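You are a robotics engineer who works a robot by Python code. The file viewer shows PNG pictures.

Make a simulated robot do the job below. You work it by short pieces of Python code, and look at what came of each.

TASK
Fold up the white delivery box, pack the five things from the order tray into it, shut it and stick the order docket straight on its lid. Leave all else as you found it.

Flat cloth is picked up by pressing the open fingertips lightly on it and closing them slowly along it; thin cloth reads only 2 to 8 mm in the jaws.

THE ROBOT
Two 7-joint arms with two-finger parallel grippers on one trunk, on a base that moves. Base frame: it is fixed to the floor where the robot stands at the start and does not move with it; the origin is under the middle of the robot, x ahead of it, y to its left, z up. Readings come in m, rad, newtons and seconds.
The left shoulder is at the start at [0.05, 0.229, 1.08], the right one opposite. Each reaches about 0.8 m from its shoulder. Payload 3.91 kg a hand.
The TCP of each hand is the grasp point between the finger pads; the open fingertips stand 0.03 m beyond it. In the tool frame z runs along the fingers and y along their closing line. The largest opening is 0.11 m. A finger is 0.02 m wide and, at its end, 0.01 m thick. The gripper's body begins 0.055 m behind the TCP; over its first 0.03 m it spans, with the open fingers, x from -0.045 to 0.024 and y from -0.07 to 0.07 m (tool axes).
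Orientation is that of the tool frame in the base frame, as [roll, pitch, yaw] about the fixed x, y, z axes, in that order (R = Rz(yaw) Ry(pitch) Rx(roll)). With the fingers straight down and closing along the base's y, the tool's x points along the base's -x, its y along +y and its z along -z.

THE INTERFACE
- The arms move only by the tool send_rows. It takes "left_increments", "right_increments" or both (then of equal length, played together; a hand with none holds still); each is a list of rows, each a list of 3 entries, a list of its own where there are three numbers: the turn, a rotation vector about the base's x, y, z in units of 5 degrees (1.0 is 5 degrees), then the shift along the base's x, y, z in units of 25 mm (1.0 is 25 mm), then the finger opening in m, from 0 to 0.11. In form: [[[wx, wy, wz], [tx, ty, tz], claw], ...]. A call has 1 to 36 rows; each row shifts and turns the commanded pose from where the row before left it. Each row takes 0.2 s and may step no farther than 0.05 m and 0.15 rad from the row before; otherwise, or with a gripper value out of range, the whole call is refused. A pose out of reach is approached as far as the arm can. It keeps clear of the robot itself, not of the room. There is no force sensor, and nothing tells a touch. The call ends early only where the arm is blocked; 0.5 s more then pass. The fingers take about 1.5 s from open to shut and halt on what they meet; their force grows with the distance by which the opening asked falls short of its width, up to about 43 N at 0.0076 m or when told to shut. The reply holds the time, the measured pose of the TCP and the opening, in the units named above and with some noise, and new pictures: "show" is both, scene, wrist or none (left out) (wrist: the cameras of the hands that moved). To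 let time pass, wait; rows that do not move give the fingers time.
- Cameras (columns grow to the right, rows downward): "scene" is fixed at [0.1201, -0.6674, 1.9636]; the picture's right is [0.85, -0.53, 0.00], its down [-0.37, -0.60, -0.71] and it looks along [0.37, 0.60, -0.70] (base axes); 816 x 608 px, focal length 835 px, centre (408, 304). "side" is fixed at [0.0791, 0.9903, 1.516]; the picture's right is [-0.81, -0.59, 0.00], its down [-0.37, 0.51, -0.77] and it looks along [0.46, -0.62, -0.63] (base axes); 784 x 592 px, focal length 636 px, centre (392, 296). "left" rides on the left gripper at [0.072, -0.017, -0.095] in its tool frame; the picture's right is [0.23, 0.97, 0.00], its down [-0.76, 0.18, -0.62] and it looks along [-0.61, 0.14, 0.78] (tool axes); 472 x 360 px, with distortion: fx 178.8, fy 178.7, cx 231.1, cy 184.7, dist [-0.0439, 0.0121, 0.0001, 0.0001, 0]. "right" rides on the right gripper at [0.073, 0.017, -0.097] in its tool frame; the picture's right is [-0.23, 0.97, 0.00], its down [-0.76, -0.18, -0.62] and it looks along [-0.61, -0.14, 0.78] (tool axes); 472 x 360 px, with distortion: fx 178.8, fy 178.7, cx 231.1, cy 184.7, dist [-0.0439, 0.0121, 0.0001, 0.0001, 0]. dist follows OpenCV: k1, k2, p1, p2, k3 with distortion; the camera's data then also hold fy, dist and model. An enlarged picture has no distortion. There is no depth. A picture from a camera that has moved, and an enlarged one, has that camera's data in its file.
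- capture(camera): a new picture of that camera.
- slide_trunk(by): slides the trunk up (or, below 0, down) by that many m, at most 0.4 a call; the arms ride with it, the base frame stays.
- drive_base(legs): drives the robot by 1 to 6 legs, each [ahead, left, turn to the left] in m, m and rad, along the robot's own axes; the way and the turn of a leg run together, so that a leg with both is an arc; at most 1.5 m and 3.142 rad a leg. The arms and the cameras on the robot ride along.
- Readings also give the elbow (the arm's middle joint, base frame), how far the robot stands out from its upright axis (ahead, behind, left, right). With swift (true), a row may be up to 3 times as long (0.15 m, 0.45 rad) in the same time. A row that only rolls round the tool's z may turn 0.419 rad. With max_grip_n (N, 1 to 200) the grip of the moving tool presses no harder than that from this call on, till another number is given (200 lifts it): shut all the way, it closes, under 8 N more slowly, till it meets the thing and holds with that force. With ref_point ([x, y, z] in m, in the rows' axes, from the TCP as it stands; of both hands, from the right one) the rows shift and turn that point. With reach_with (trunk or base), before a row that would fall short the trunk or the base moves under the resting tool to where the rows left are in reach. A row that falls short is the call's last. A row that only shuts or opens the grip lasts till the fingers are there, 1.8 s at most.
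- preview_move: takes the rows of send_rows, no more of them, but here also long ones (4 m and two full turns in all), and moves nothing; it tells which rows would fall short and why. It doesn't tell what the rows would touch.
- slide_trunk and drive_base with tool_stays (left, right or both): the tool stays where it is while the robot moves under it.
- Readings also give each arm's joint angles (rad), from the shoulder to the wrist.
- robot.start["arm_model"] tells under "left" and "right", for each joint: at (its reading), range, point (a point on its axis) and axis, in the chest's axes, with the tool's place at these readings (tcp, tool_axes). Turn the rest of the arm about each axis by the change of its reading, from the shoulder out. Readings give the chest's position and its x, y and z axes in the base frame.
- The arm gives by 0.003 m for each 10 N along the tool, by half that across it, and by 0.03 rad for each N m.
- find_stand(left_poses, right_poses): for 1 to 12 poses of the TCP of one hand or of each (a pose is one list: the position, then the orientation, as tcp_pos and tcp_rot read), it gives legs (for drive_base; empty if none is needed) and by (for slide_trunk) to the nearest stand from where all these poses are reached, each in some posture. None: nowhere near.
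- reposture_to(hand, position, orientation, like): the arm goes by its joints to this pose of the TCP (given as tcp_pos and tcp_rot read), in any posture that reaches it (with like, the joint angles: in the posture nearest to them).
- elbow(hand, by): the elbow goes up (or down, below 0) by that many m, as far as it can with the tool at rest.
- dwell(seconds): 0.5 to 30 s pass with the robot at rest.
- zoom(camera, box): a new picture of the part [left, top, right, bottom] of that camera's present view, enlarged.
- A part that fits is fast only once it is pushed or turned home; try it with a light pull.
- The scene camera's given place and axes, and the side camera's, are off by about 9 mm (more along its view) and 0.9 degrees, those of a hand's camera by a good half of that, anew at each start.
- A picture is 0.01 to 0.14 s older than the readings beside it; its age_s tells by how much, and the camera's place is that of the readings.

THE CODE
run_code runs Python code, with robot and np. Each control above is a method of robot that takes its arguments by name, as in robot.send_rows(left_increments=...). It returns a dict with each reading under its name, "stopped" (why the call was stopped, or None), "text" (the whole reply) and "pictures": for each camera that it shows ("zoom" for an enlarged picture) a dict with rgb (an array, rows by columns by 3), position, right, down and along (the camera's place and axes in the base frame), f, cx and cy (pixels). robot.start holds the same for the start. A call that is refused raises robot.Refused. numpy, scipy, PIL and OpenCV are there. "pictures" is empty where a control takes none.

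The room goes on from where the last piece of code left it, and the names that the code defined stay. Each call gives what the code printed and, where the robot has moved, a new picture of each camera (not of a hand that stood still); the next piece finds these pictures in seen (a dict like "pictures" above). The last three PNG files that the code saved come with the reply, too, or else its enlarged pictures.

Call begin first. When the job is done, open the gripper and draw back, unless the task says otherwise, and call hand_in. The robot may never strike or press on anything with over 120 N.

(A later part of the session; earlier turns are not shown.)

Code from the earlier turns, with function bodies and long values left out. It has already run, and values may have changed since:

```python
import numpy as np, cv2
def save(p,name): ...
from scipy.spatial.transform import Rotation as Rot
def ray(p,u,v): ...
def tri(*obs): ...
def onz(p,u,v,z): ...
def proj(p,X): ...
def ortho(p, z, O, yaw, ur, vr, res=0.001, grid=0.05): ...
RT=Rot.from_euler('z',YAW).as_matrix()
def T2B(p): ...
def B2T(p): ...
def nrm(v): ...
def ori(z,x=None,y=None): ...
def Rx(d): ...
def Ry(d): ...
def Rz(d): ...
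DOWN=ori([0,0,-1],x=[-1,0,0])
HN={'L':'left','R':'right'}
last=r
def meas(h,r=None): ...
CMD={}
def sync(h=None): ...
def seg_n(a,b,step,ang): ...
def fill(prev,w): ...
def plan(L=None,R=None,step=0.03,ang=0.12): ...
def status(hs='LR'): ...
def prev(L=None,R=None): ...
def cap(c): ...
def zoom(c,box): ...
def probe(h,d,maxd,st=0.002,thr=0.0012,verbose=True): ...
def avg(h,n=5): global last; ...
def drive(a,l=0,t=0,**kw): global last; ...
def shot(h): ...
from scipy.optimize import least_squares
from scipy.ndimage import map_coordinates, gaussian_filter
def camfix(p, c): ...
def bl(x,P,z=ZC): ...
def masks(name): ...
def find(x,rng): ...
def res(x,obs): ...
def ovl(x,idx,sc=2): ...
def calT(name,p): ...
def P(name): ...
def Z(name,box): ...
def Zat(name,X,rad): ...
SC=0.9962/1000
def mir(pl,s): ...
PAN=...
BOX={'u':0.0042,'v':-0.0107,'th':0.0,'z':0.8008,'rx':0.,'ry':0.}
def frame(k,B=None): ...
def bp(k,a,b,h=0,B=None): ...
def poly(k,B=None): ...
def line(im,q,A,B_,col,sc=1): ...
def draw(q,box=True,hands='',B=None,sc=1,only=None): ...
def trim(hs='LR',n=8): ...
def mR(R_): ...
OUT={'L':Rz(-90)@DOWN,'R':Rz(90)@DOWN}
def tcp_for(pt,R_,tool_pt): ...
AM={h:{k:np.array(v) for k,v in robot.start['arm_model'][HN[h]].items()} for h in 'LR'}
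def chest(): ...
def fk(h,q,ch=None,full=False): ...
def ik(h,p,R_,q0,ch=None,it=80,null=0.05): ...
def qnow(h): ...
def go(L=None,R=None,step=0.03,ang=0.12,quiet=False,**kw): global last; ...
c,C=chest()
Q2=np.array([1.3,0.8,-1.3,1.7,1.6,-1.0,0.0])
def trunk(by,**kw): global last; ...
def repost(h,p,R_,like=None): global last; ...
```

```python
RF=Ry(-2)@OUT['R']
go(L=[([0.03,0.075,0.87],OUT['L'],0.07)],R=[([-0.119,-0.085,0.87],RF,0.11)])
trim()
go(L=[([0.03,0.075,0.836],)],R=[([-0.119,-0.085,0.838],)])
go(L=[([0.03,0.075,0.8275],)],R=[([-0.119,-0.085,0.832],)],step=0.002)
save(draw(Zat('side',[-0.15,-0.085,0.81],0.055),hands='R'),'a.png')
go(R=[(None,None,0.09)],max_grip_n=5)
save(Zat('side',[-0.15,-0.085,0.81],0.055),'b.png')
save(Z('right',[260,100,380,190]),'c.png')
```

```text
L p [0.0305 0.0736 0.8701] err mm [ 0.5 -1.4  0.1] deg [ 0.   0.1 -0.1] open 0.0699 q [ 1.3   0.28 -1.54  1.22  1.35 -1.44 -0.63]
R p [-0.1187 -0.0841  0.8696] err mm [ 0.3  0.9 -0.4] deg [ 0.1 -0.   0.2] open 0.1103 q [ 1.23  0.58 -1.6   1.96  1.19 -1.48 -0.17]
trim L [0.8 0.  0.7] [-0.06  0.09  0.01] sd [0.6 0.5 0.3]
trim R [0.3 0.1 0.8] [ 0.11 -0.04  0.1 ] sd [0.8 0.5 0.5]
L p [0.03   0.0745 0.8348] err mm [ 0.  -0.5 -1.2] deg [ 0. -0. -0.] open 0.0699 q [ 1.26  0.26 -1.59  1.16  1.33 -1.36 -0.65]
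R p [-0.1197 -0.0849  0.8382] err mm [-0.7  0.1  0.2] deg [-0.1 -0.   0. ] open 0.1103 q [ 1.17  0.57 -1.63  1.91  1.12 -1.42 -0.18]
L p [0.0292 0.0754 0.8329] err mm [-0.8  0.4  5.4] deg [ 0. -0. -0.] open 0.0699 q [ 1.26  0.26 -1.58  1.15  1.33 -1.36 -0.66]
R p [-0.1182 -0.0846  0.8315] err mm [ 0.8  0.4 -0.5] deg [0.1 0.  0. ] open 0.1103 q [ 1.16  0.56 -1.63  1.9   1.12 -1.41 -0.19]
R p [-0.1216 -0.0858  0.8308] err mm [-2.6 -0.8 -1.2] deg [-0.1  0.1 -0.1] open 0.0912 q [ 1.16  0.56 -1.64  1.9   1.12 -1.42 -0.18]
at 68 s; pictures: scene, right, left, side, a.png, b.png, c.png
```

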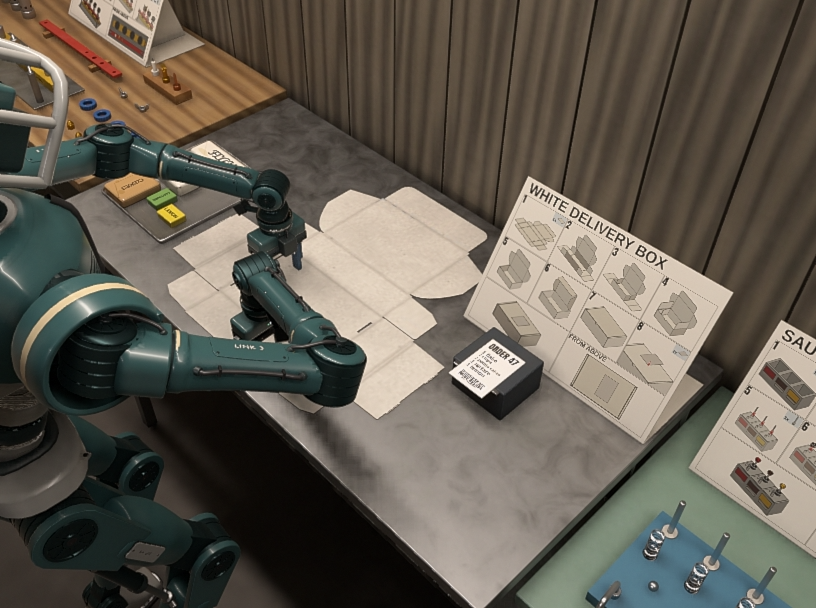

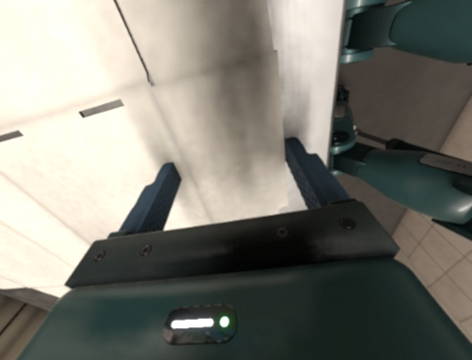

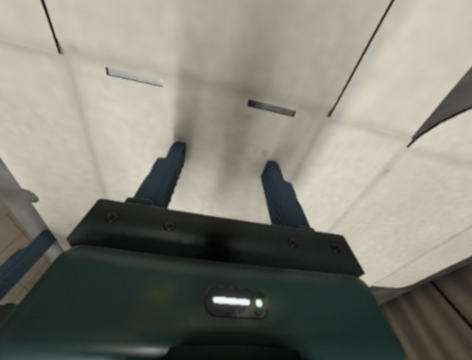

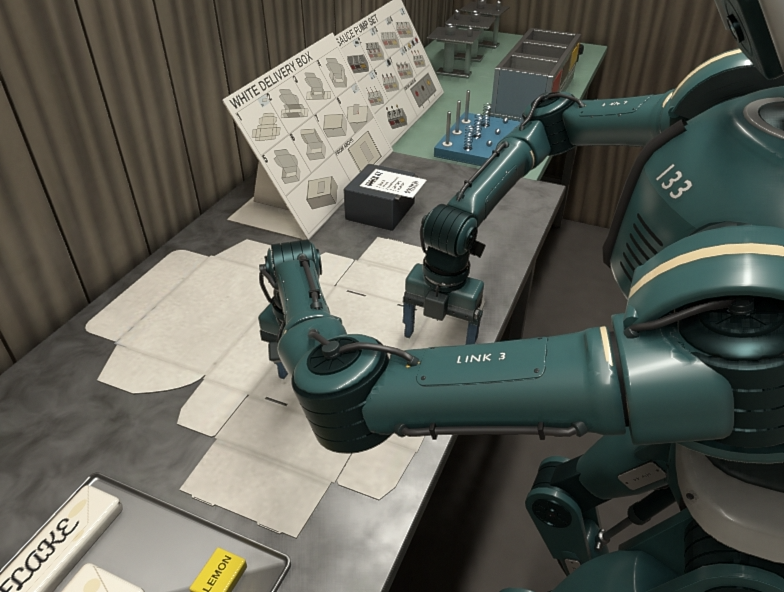

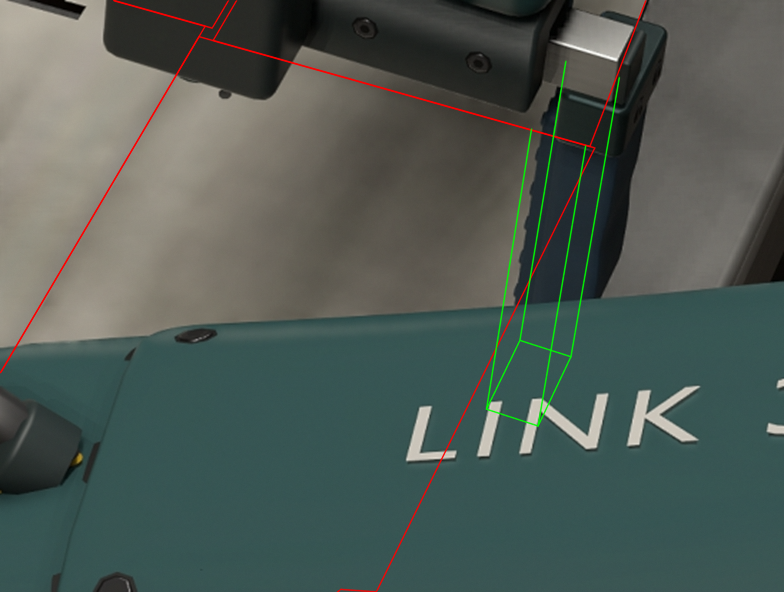

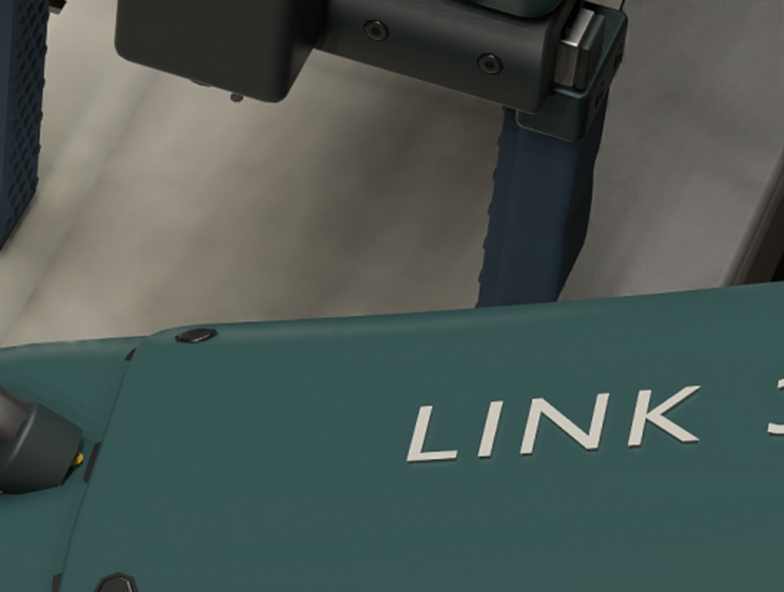

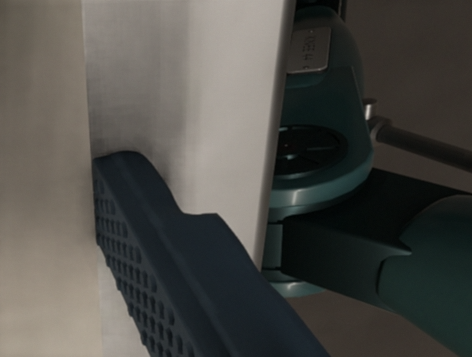

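```python
p0=CMD['R'][0].copy(); rr=0.082
def arc(th): t=np.radians(th); return p0+np.array([rr*(1-np.cos(t)),0,rr*np.sin(t)])
go(R=[(arc(a),) for a in (2,4,6,9,12,15,18,21)],step=0.004)
save(Zat('side',[-0.13,-0.05,0.81],0.15),'b.png')
save(Z('right',[200,20,440,200]),'c.png')
```

```text
R p [-0.1144 -0.0851  0.8607] err mm [-0.8 -0.1 -0.7] deg [-0.1  0.1 -0.1] open 0.0908 q [ 1.21  0.57 -1.59  1.92  1.18 -1.47 -0.19]
at 71 s; pictures: scene, right, side, b.png, c.png
```

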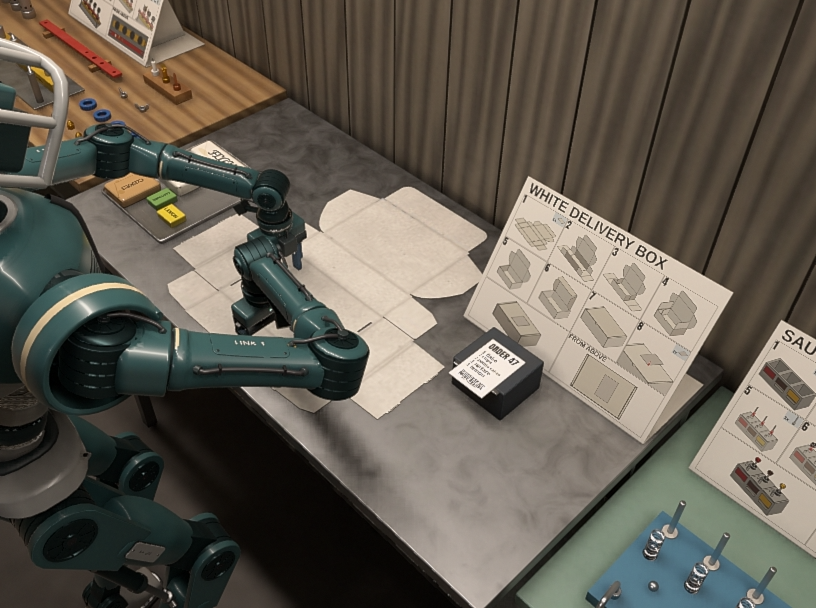

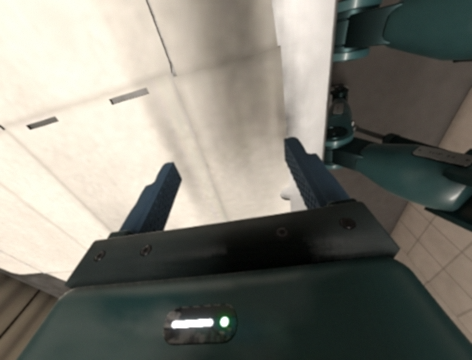

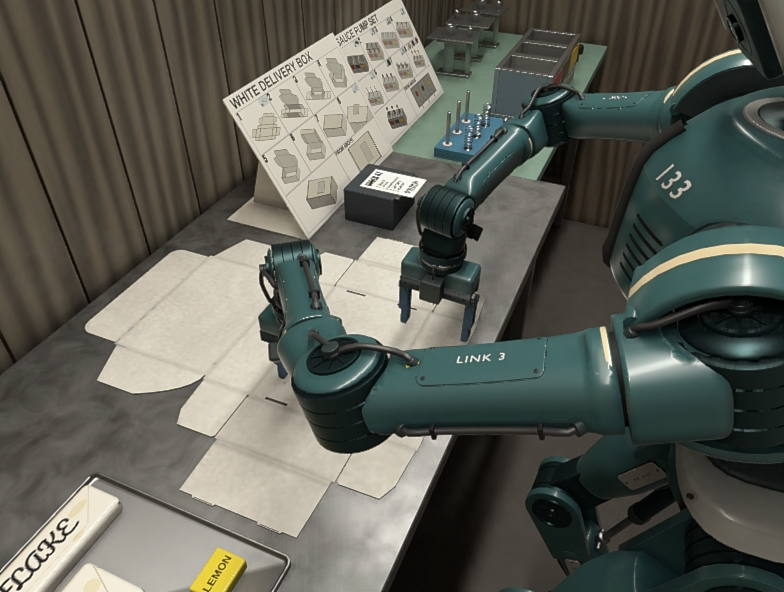

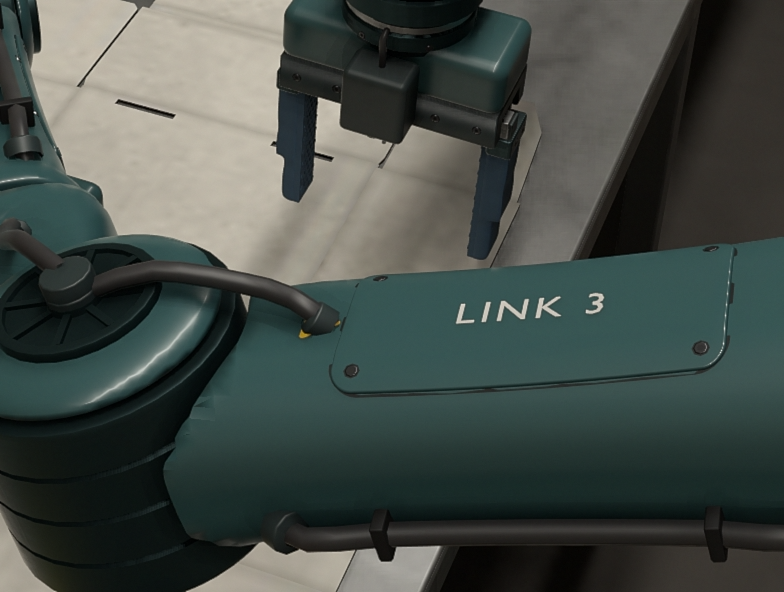

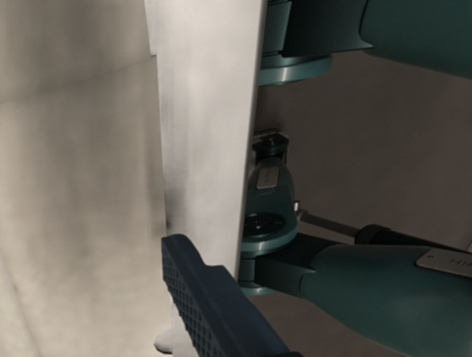

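```python
TH=0.002
def free_edges(k):
    # outline edges of panel k that are not creases: list of (i,j)
    Q=np.array(PAN[k][3]); out=[]
    cr=[(PAN[c][1],PAN[c][2]) for c in PAN if PAN[c][0]==k]+([(PAN[k][1],PAN[k][2])] if PAN[k][0] else [])
    for i in range(len(Q)):
        a,b=Q[i],Q[(i+1)%len(Q)]; isc=False
        for pt,ax in cr:
            j=0 if ax[1] else 1
            if abs(a[j]-pt[j])<0.01 and abs(b[j]-pt[j])<0.01: isc=True
        out.append(isc)
    return out
SAMP={}
for k in PAN:
    Q=np.array(PAN[k][3]); cr=free_edges(k); S_=[]; cen=Q.mean(0)
    for i in range(len(Q)):
        a,b=Q[i],Q[(i+1)%len(Q)]; L_=np.linalg.norm(b-a)
        if L_<12: continue
        d=(b-a)/L_; n=np.array([-d[1],d[0]]); n*=np.sign(n@((a+b)/2-cen))
        for t in np.arange(4,L_-3,5): S_.append(np.r_[a+d*t,d,n,cr[i]])
    SAMP[k]=np.array(S_)
def inpoly(pts,Q):
    x_,y_=pts[:,0],pts[:,1]; ins=np.zeros(len(pts),bool)
    for i in range(len(Q)):
        a,b=Q[i],Q[(i+1)%len(Q)]
        if a[1]!=b[1]: ins^=((a[1]>y_)!=(b[1]>y_))&(x_<(b[0]-a[0])*(y_-a[1])/(b[1]-a[1])+a[0])
    return ins
def hidden(X,cam,B,skip):
    h=np.zeros(len(X),bool)
    for k in PAN:
        if k==skip: continue
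        R_,t=frame(k,B); a=(X-t)@R_; c=(cam-t)@R_
        den=(c[2]-a[:,2]); s=-a[:,2]/np.where(np.abs(den)<1e-9,1e-9,den); hit=a+s[:,None]*(c-a)
        h|=(s*np.linalg.norm(c-a,axis=1)>0.004)&(s<1)&inpoly(hit[:,:2]/SC,np.array(PAN[k][3]))
    return h
def spts(k,S_,B,cam):
    R_,t=frame(k,B); side=np.sign((cam-t)@R_[:,2])
    return np.c_[S_[:,:2]*SC,np.full(len(S_),side*TH*0.4)]@R_.T+t,R_
def fit(cams,free,panels=None,rng=(0.012,0.008,0.005,0.003,0.002),B=None,thr=6,creases=False,verbose=True):
    B=dict(B or BOX); sc_=np.array([0.001 if k in('u','v','z') else 0.5 for k in free]); panels=panels or list(PAN)
    G=[]
    for q in cams:
        rgb=q['rgb'].astype(float); g=gaussian_filter(rgb.mean(2),0.9)
        card=gaussian_filter(((rgb[...,0]>rgb[...,2]*1.08)&(rgb[...,0]>70)&(rgb[...,0]<rgb[...,1]*1.25)&(rgb[...,1]<rgb[...,0]*1.05)).astype(float)+(rgb.min(2)>235),0.5)
        dark=((rgb[...,0]<rgb[...,1]*0.85)&(rgb[...,0]<rgb[...,2]*0.9)).astype(np.uint8); dark=cv2.dilate(cv2.morphologyEx(dark,cv2.MORPH_OPEN,np.ones((3,3),np.uint8)),np.ones((7,7),np.uint8))
        G.append((g,card,dark))
    for rr in rng:
        OB=[]
        for q,(g,card,dark) in zip(cams,G):
            for k in panels:
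                S_=SAMP[k]; S_=S_ if creases else S_[S_[:,6]==0]
                if not len(S_): continue
                X,R_=spts(k,S_,B,q['position']); D=X-q['position']; dist=np.linalg.norm(D,axis=1)
                ok=(D@q['along']/dist>0.45)&~hidden(X,q['position'],B,k)
                if not ok.any(): continue
                S_=S_[ok];X=X[ok];dist=dist[ok]
                a=proj(q,X); t=proj(q,X+0.001*S_[:,2:4]@R_[:,:2].T)-a; b=proj(q,X+0.001*S_[:,4:6]@R_[:,:2].T)-a
                t/=np.linalg.norm(t,axis=1)[:,None]+1e-9; n=np.stack([-t[:,1],t[:,0]],1); n*=np.sign((b*n).sum(1))[:,None]; keep=[];tg=[]
                for i in range(len(a)):
                    if not(6<a[i,0]<g.shape[1]-6 and 6<a[i,1]<g.shape[0]-6): continue
                    w=max(2.5,rr*q['f']/dist[i]); s=np.arange(-w,w+.01,0.33); yy=a[i,1]+s*n[i,1]; xx=a[i,0]+s*n[i,0]
                    gr=-np.gradient(map_coordinates(g,[yy,xx],order=1,mode='nearest'),0.33)
                    if creases: gr=np.abs(gr)
                    gr*=map_coordinates(card,[yy-3*n[i,1],xx-3*n[i,0]],order=1,mode='nearest')>0.5
                    gr*=map_coordinates(dark,[yy,xx],order=0,mode='nearest')==0
                    j=np.argmax(gr*(1-0.4*(s/w)**2))
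                    if gr[j]<thr or j in(0,len(s)-1): continue
                    keep.append(i); tg.append([xx[j],yy[j]])
                if keep: OB.append((q,k,S_[keep],np.array(tg),n[keep],dist[keep]/q['f']*1000))
        def f(xv):
            B2=dict(B); B2.update({k:B[k]+xv[i]*sc_[i] for i,k in enumerate(free)})
            return np.r_[np.concatenate([((proj(q,spts(k,S_,B2,q['position'])[0])-tg)*n).sum(1)*mm for q,k,S_,tg,n,mm in OB]),xv*0.02]
        s_=least_squares(f,np.zeros(len(free)),loss='cauchy',f_scale=max(0.5,rr*150),diff_step=None,max_nfev=25)
        B.update({k:B[k]+s_.x[i]*sc_[i] for i,k in enumerate(free)})
    if verbose:
        cnt={}
        for q,k,S_,*_ in OB: cnt[k]=cnt.get(k,0)+len(S_)
        print({k:round(float(B[k]),4 if k in'uvz' else 1) for k in free},'med mm %.2f'%np.median(np.abs(s_.fun)),cnt)
    return B
def views(c=None,rad=0.3):
    c=c if c is not None else [BOX['u']+0.06,BOX['v'],0.85]
    return [Zat('scene',c,rad),Zat('side',c,rad)]
V=views()
BOX=fit(V,['u','v','th']); BOX=fit(V+[P('right')],['F','eFL','eFR'],panels=['F','eFL','eFR'])
save(draw(V[0]),'a.png'); save(draw(V[1]),'b.png')
```

```text
{'u': 0.0073, 'v': -0.0097, 'th': 0.8} med mm 0.24 {'F': 32, 'tuck': 138, 'eBL': 53, 'eFL': 81, 'wL': 92, 'SL': 41, 'IL': 85, 'eBR': 73, 'eFR': 47, 'wR': 68, 'SR': 36, 'IR': 84}
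{'F': 1.8, 'eFL': -0.3, 'eFR': -0.2} med mm 0.45 {'F': 42, 'eFL': 81, 'eFR': 55}
at 71 s; pictures: a.png, b.png
```

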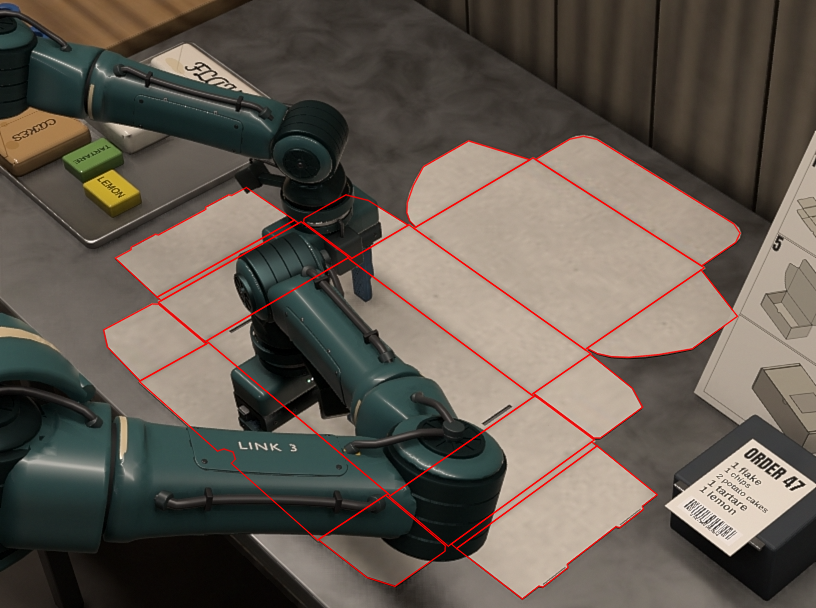

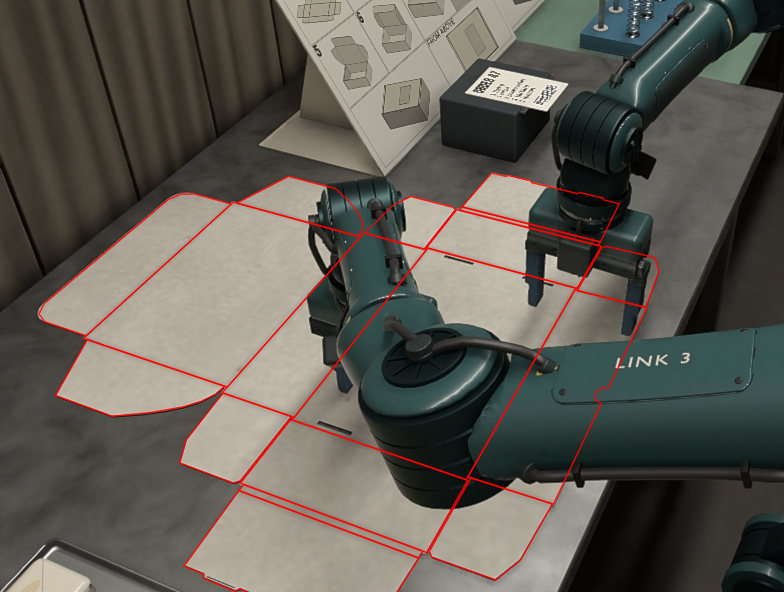

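```python
go(L=[([0.03,0.075,0.85],),([0.06,0.02,0.85],OUT['L'],0.05),([0.06,0.02,0.836],)],R=[([-0.116,-0.045,0.86],RF,0.11),([-0.116,-0.045,0.838],)])
go(L=[([0.06,0.02,0.8255],)],R=[([-0.116,-0.045,0.8318],)],step=0.003)
ims=[]
def snap():
    q=Z('right',[250,90,370,180]); ims.append(cv2.resize(q['rgb'],None,fx=1,fy=1)); return q
snap()
p0=np.array([-0.1075,-0.045,0.8318])
go(R=[(p0,)],step=0.002,max_grip_n=200); snap()
for a in (2,4,7,10):
    go(R=[(arc(a)+[a*0.0001,0,0],)],step=0.002); snap()
save(np.vstack([np.hstack(ims[:3]),np.hstack(ims[3:])]),'a.png')
V=views(); BOX=fit(V,['u','v','th'],panels=[k for k in PAN if 'F' not in k]); BOX['F']=8; BOX=fit(V+[P('right')],['F','eFL','eFR'],panels=['F','eFL','eFR'])
```

```text
L p [0.0588 0.0193 0.8367] err mm [-1.2 -0.7  0.7] deg [ 0.3 -0.  -0.2] open 0.0498 q [ 1.26  0.01 -1.55  0.81  1.33 -1.38 -0.76]
R p [-0.1155 -0.0448  0.8386] err mm [0.5 0.2 0.6] deg [0.1 0.  0. ] open 0.1098 q [ 1.18  0.44 -1.63  1.82  1.13 -1.44 -0.14]
L p [0.0597 0.0202 0.8327] err mm [-0.3  0.2  7.2] deg [ 0.2 -0.  -0.1] open 0.0496 q [ 1.26  0.   -1.55  0.78  1.33 -1.37 -0.77]
R p [-0.1163 -0.0445  0.8325] err mm [-0.3  0.5  0.7] deg [0.1 0.  0.2] open 0.1098 q [ 1.17  0.43 -1.64  1.81  1.13 -1.43 -0.14]
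R p [-0.1112 -0.0452  0.8309] err mm [-3.7 -0.2 -0.9] deg [-0.2  0.6  0.4] open 0.1099 q [ 1.17  0.43 -1.63  1.78  1.14 -1.43 -0.17]
R p [-0.1106 -0.045   0.8339] err mm [-3.3 -0.  -0.8] deg [-0.2  0.6  0.5] open 0.1099 q [ 1.18  0.43 -1.63  1.79  1.14 -1.44 -0.17]
R p [-0.1106 -0.0445  0.8364] err mm [-3.7  0.5 -1.1] deg [-0.4  0.5  0.4] open 0.1099 q [ 1.18  0.43 -1.63  1.79  1.15 -1.44 -0.17]
R p [-0.1094 -0.0448  0.8396] err mm [-3.2  0.2 -2.2] deg [-0.5  0.7  0.5] open 0.1099 q [ 1.18  0.43 -1.62  1.79  1.16 -1.45 -0.17]
R p [-0.1094 -0.0441  0.8452] err mm [-4.1  0.9 -0.8] deg [-0.5  0.5  0.7] open 0.1099 q [ 1.19  0.43 -1.62  1.8   1.16 -1.46 -0.17]
{'u': 0.0097, 'v': -0.01, 'th': 1.0} med mm 0.21 {'tuck': 138, 'eBL': 62, 'wL': 84, 'SL': 56, 'IL': 88, 'eBR': 55, 'wR': 66, 'SR': 27, 'IR': 88}
{'F': 9.3, 'eFL': -0.0, 'eFR': 0.0} med mm 0.43 {'F': 56, 'eFL': 88, 'eFR': 46}
at 78 s; pictures: scene, right, left, side, a.png
```

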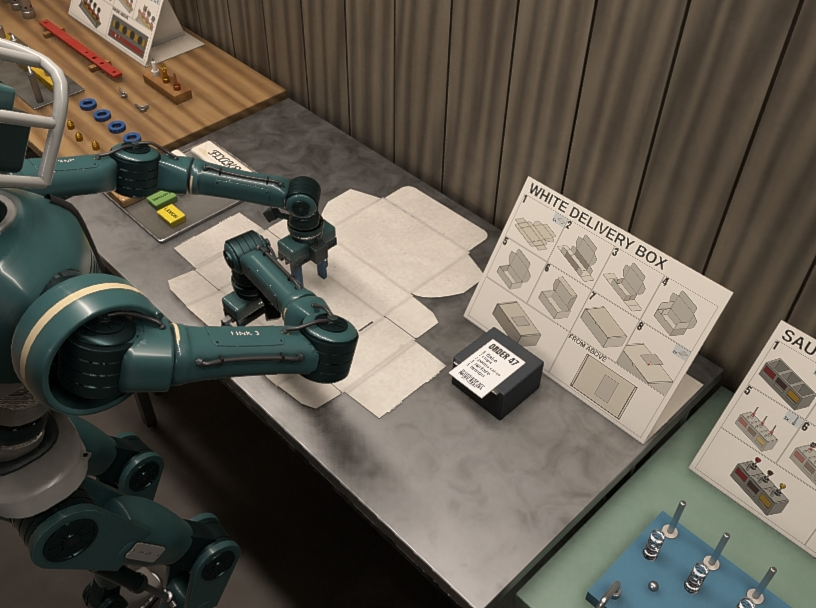

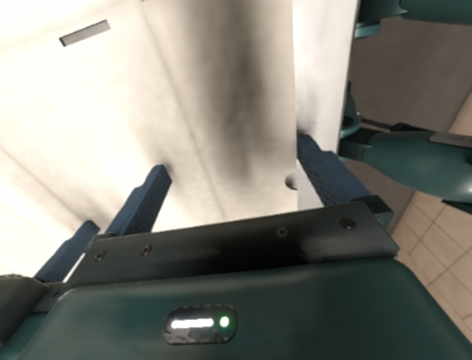

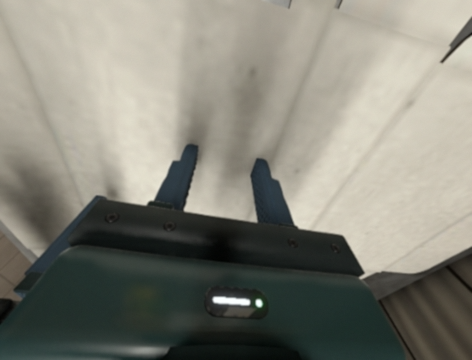

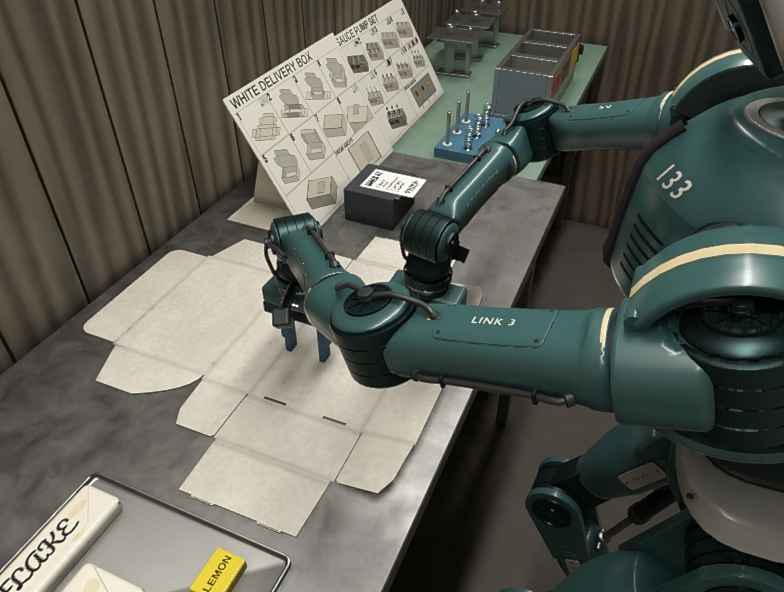

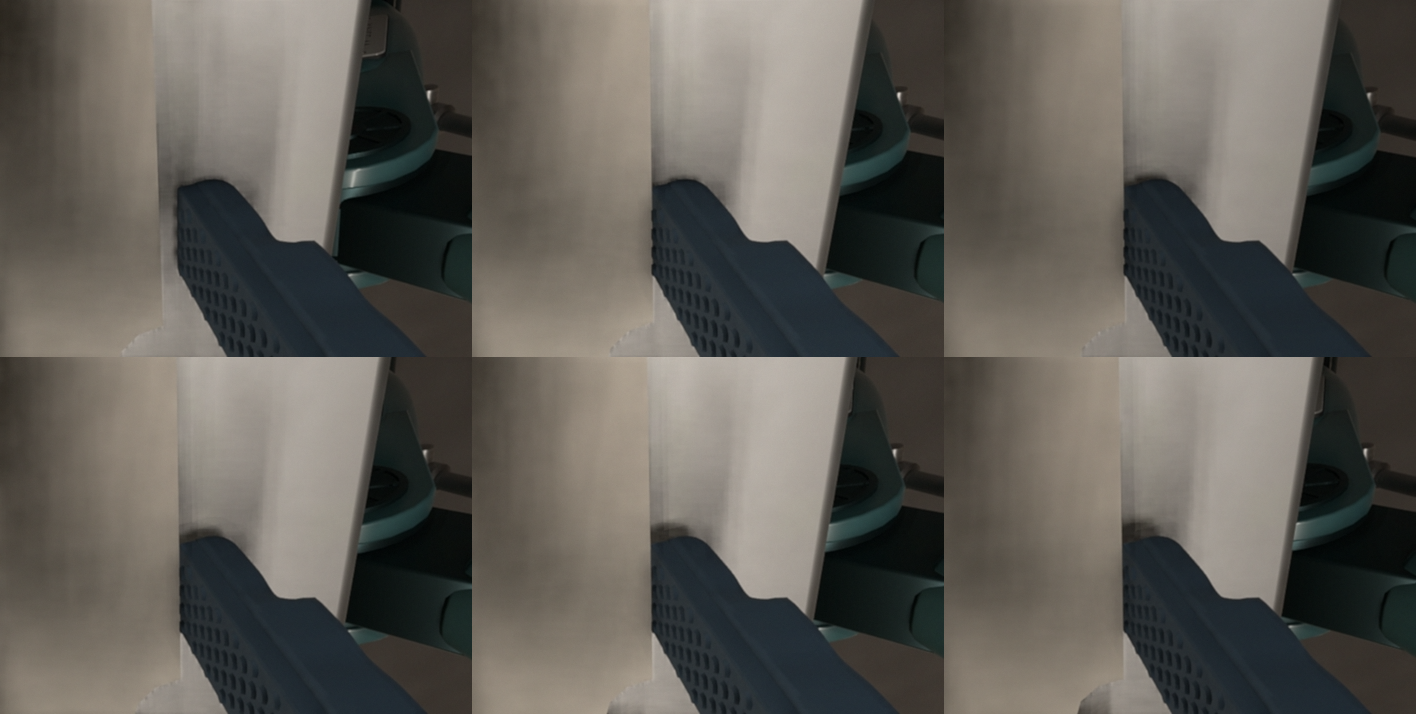

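```python
cr=bp('base',-91.5,-35); print(cr)
def fpose(th,r,phi,o,cr_):
    R_=Ry(-phi)@OUT['R']; t=np.radians(th)
    c=np.array([cr_[0]-r*np.cos(t),-0.045,0.801+r*np.sin(t)])
    return (tcp_for(c,R_,[0,o/2,0.029]),R_,o)
W=[fpose(th,0.0802,np.interp(th,[10,50],[2,20]),0.11,cr) for th in np.arange(13,51,3.7)]
go(R=W,step=0.006)
BOX['F']=50; V=views(); BOX=fit(V+[P('right')],['F','eFL','eFR'],panels=['F','eFL','eFR']); save(draw(V[0]),'a.png')
```

```text
[-0.0809 -0.0465  0.8008]
R p [-0.0938 -0.0429  0.9071] err mm [-3.2  2.1 -1.4] deg [-0.4  1.   0.2] open 0.1099 q [ 1.31  0.46 -1.62  2.02  0.96 -1.53  0.02]
{'F': 49.2, 'eFL': 0.1, 'eFR': 0.2} med mm 0.16 {'F': 35, 'eFL': 55, 'eFR': 26}
at 82 s; pictures: scene, right, side, a.png
```

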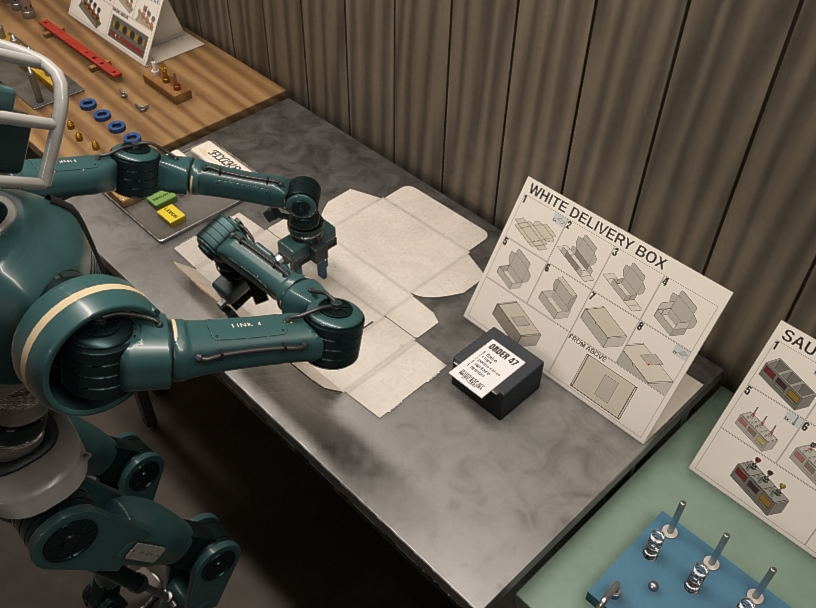

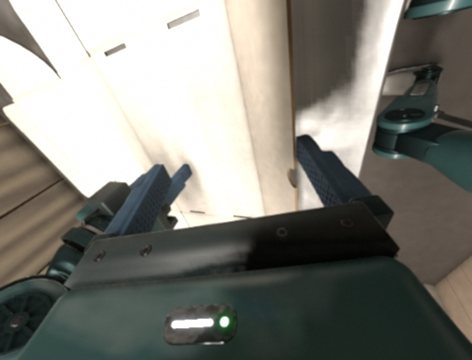

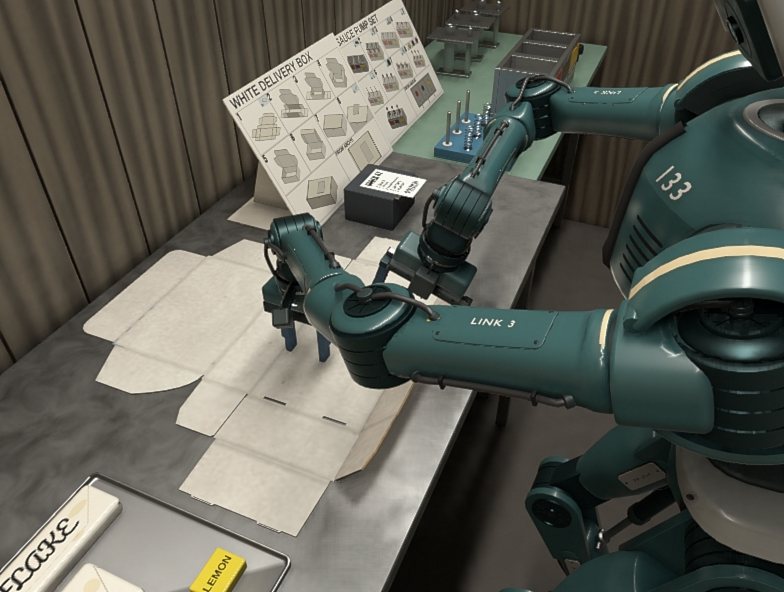

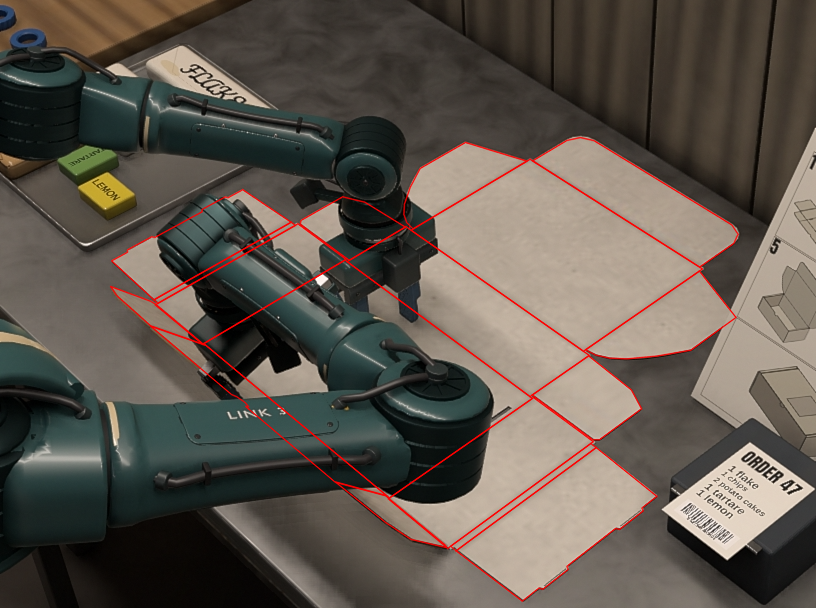

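```python
W=[fpose(55,0.081,22,0.11,cr),fpose(60,0.081,24,0.11,cr),fpose(63,0.079,25,0.105,cr),fpose(66,0.076,25,0.095,cr),fpose(69,0.072,25,0.085,cr),fpose(72,0.070,25,0.07,cr),fpose(76,0.070,25,0.055,cr),fpose(80,0.070,25,0.04,cr),fpose(89,0.070,25,0.04,cr)]
go(R=W,step=0.006)
def fitF(a0,keys=('F',),pan=('F','eFL','eFR'),extra=('right',)):
    global BOX,V
    best=None
    BOX[keys[0]]=a0; V=views(); BOX=fit(V+[P(e) for e in extra],list(keys),panels=list(pan))
fitF(90)
for a in (82,74,66,55):
    go(R=[fpose(a,0.070,25,0.04,cr)],step=0.006,quiet=True); fitF(BOX['F']-4)
save(draw(V[0]),'a.png'); save(draw(V[1]),'b.png')
```

```text
R p [-0.0783 -0.0443  0.9057] err mm [-2.   0.7 -0. ] deg [ 0.2  0.6 -0. ] open 0.0401 q [ 1.31  0.46 -1.65  2.01  0.84 -1.51  0.04]
{'F': 93.0} med mm 0.76 {'F': 6, 'eFL': 3}
{'F': 92.2} med mm 1.07 {'F': 6, 'eFL': 4}
{'F': 87.6} med mm 0.48 {'F': 8, 'eFL': 2}
{'F': 82.2} med mm 1.00 {'F': 9, 'eFR': 3, 'eFL': 15}
{'F': 74.6} med mm 1.06 {'F': 10, 'eFR': 7, 'eFL': 16}
at 88 s; pictures: scene, right, side, a.png, b.png
```

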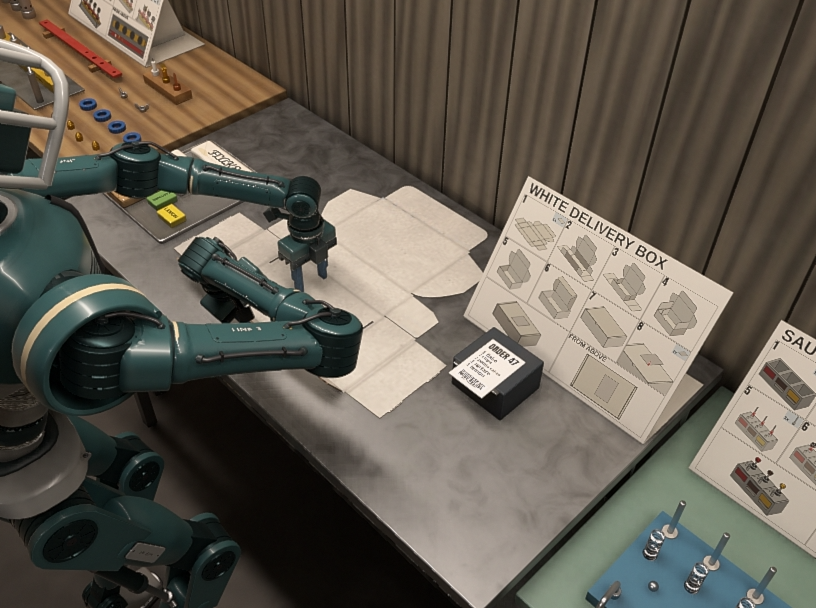

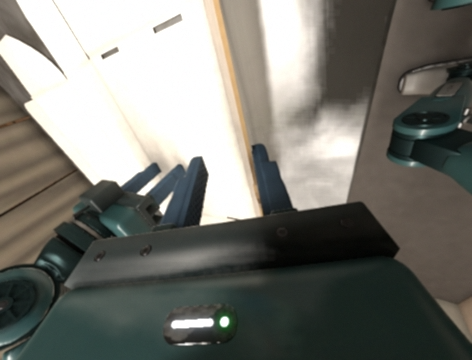

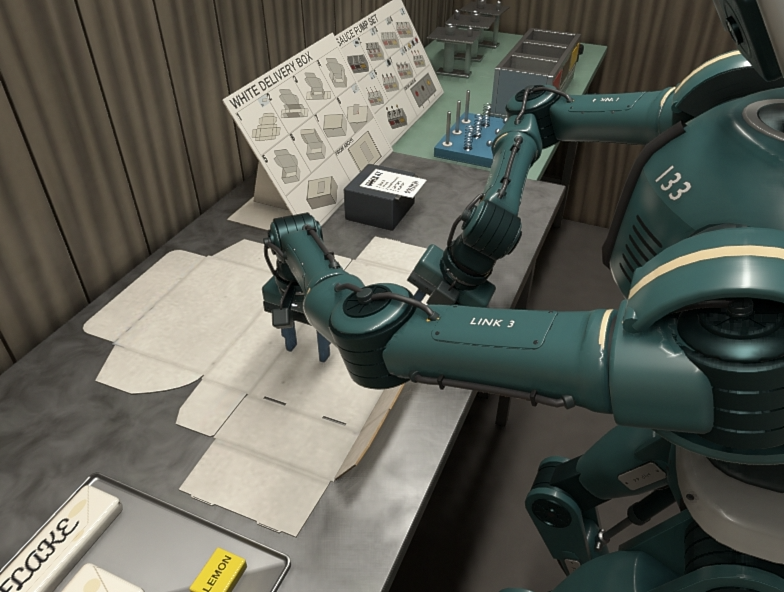

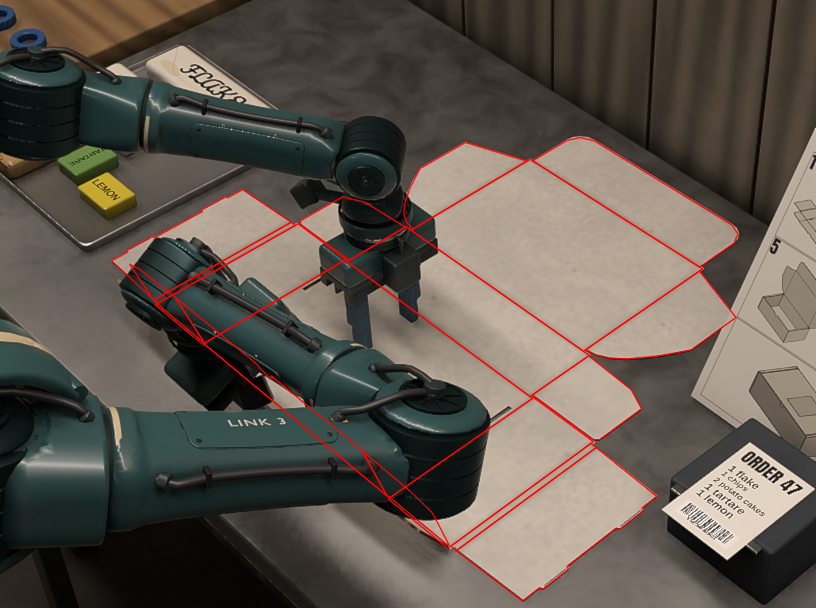

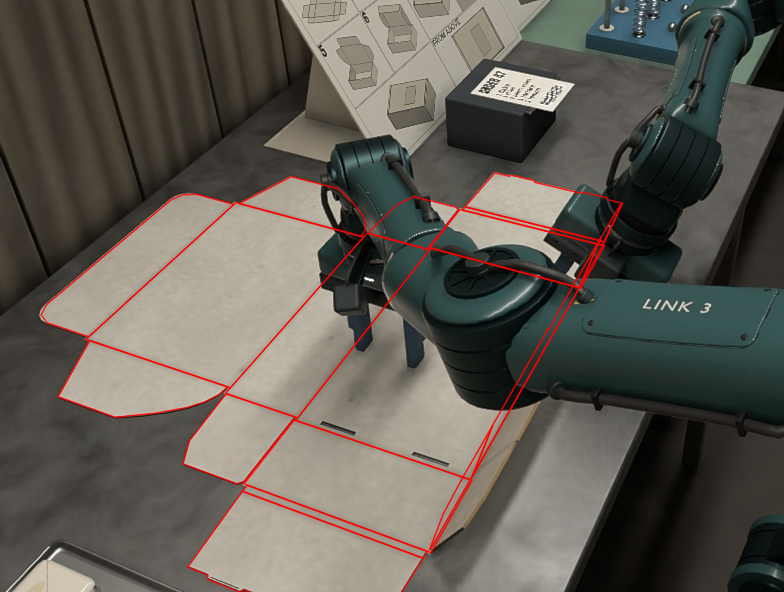

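```python
go(R=[fpose(45,0.074,25,0.06,cr),fpose(35,0.085,25,0.07,cr)],step=0.006)
def score(cams,B,panels,Gs=None):
    tot=0;n_=0
    for q,g in zip(cams,Gs):
        for k in panels:
            S_=SAMP[k]; S_=S_[S_[:,6]==0]
            if not len(S_): continue
            X,R_=spts(k,S_,B,q['position']); D=X-q['position']; dist=np.linalg.norm(D,axis=1)
            ok=(D@q['along']/dist>0.45)&~hidden(X,q['position'],B,k)
            if not ok.any(): continue
            a=proj(q,X[ok]); t=proj(q,X[ok]+0.001*S_[ok,2:4]@R_[:,:2].T)-a; t/=np.linalg.norm(t,axis=1)[:,None]+1e-9
            gx=map_coordinates(g[0],[a[:,1],a[:,0]],order=1); gy=map_coordinates(g[1],[a[:,1],a[:,0]],order=1)
            v=np.clip(np.abs(-gx*t[:,1]+gy*t[:,0])-1.5*np.abs(gx*t[:,0]+gy*t[:,1]),0,6); tot+=v.sum(); n_+=len(v)
    return tot
def grads(cams):
    out=[]
    for q in cams:
        rgb=q['rgb'].astype(float); g=gaussian_filter(rgb[...,2],1.3); gy,gx=np.gradient(g)
        dark=((rgb[...,0]<rgb[...,1]*0.85)&(rgb[...,0]<rgb[...,2]*0.9)).astype(np.uint8); dark=cv2.dilate(cv2.morphologyEx(dark,cv2.MORPH_OPEN,np.ones((3,3),np.uint8)),np.ones((9,9),np.uint8))
        out.append((gx*(1-dark),gy*(1-dark)))
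    return out
def scan(cams,key,vals,panels=None,verbose=True):
    Gs=grads(cams); panels=panels or [key]; s=[]
    for a in vals:
        B=dict(BOX); B[key]=a; s.append(score(cams,B,panels,Gs))
    s=np.array(s); j=int(np.argmax(s)); BOX[key]=float(vals[j])
    far=np.abs(np.array(vals)-vals[j])>5*abs(vals[1]-vals[0])
    if verbose: print(key,'=',round(float(vals[j]),4),'score %.0f next %.0f'%(s[j],s[far].max() if far.any() else 0))
    return vals[j]
V=views()+[P('right'),P('left')]
scan(V,'F',np.arange(0,120,1.),['F','eFL','eFR'])
save(draw(V[0]),'a.png'); save(draw(V[1]),'b.png')
```

```text
R p [-0.1317 -0.0442  0.8909] err mm [-0.7  0.8  0.1] deg [ 0.1 -0.3 -0.2] open 0.0699 q [ 1.24  0.46 -1.7   2.16  0.74 -1.59  0.18]
F = 56.0 score 666 next 472
at 89 s; pictures: scene, right, side, a.png, b.png
```

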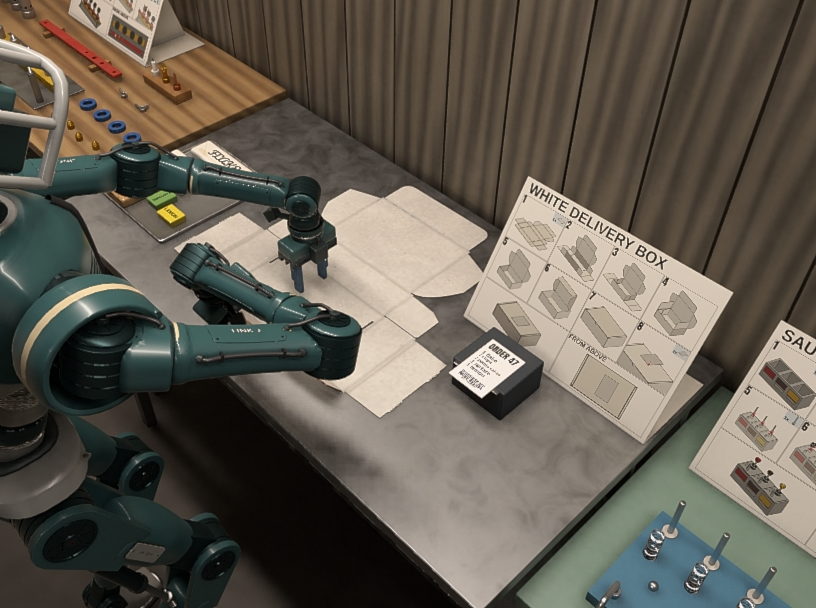

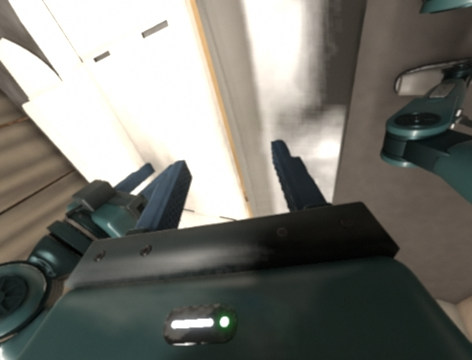

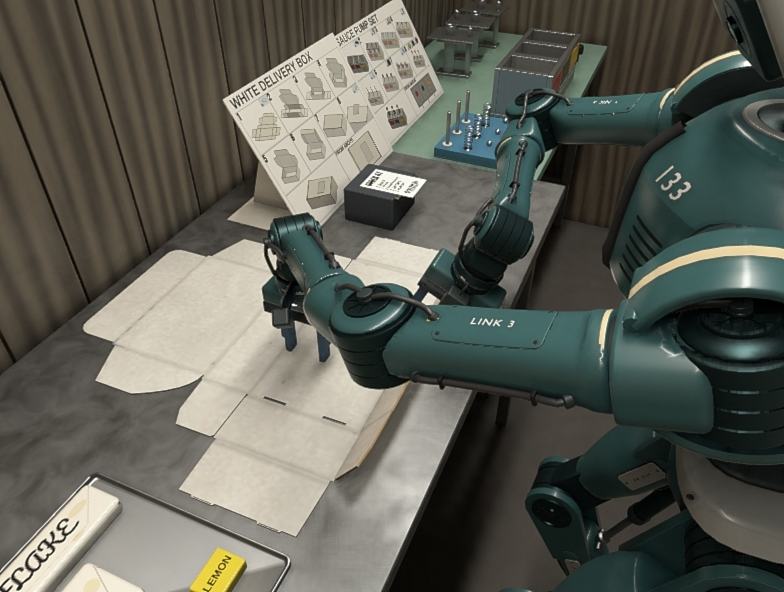

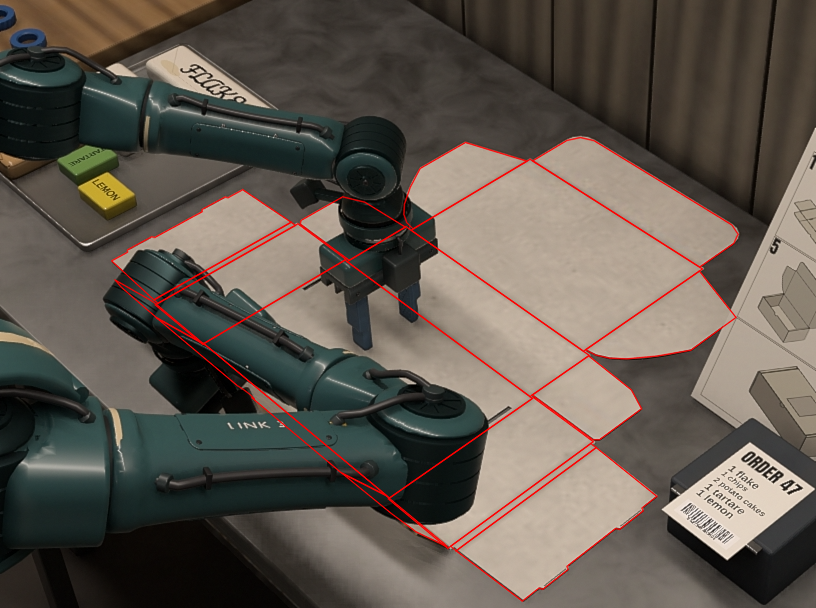

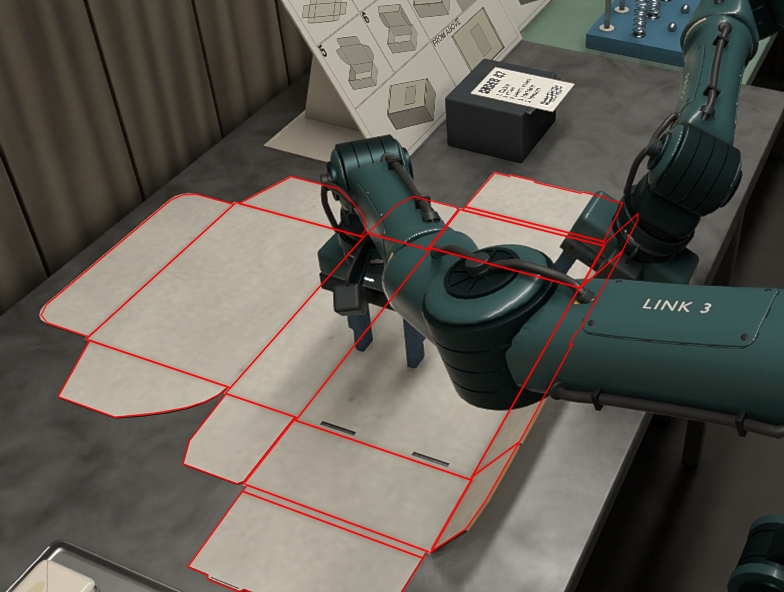

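```python
def fpose(th,r,phi,o,cr_,v=-0.08):
    R_=Ry(-phi)@OUT['R']; t=np.radians(th)
    c=np.array([cr_[0]-r*np.cos(t),v,0.801+r*np.sin(t)])
    return (tcp_for(c,R_,[0,o/2,0.029]),R_,o)
go(R=[fpose(35,0.085,25,0.07,cr),fpose(42,0.072,25,0.06,cr)],step=0.01)
def over(a):
    go(R=[fpose(t,0.068,np.interp(t,[80,125],[22,5]),0.04,cr) for t in np.r_[np.arange(55,a,8),a]],step=0.01)
    go(R=[(None,None,0.04)]*4,quiet=True)
    V=views()+[P('right'),P('left')]; scan(V,'F',np.arange(60,160,1.),['F','eFL','eFR']); save(draw(V[1]),'a.png')
    go(R=[fpose(t,0.068,np.interp(t,[80,125],[22,5]),0.06,cr) for t in np.r_[np.arange(a,70,-8),68]],step=0.01,quiet=True)
    V=views()+[P('right'),P('left')]; scan(V,'F',np.arange(40,120,1.),['F','eFL','eFR']); save(draw(V[1]),'b.png')
over(120)
```

```text
R p [-0.1186 -0.0779  0.888 ] err mm [ 0.9  2.1 -0.1] deg [-0.2 -0.  -0.2] open 0.0595 q [ 1.26  0.58 -1.72  2.19  0.74 -1.52  0.12]
R p [-0.0326 -0.0772  0.8919] err mm [-2.1  2.8  0.8] deg [0.3 0.2 0.1] open 0.0397 q [ 1.32  0.49 -1.58  1.69  1.23 -1.43 -0.34]
F = 122.0 score 797 next 497
F = 84.0 score 662 next 449
at 98 s; pictures: scene, right, side, a.png, b.png
```

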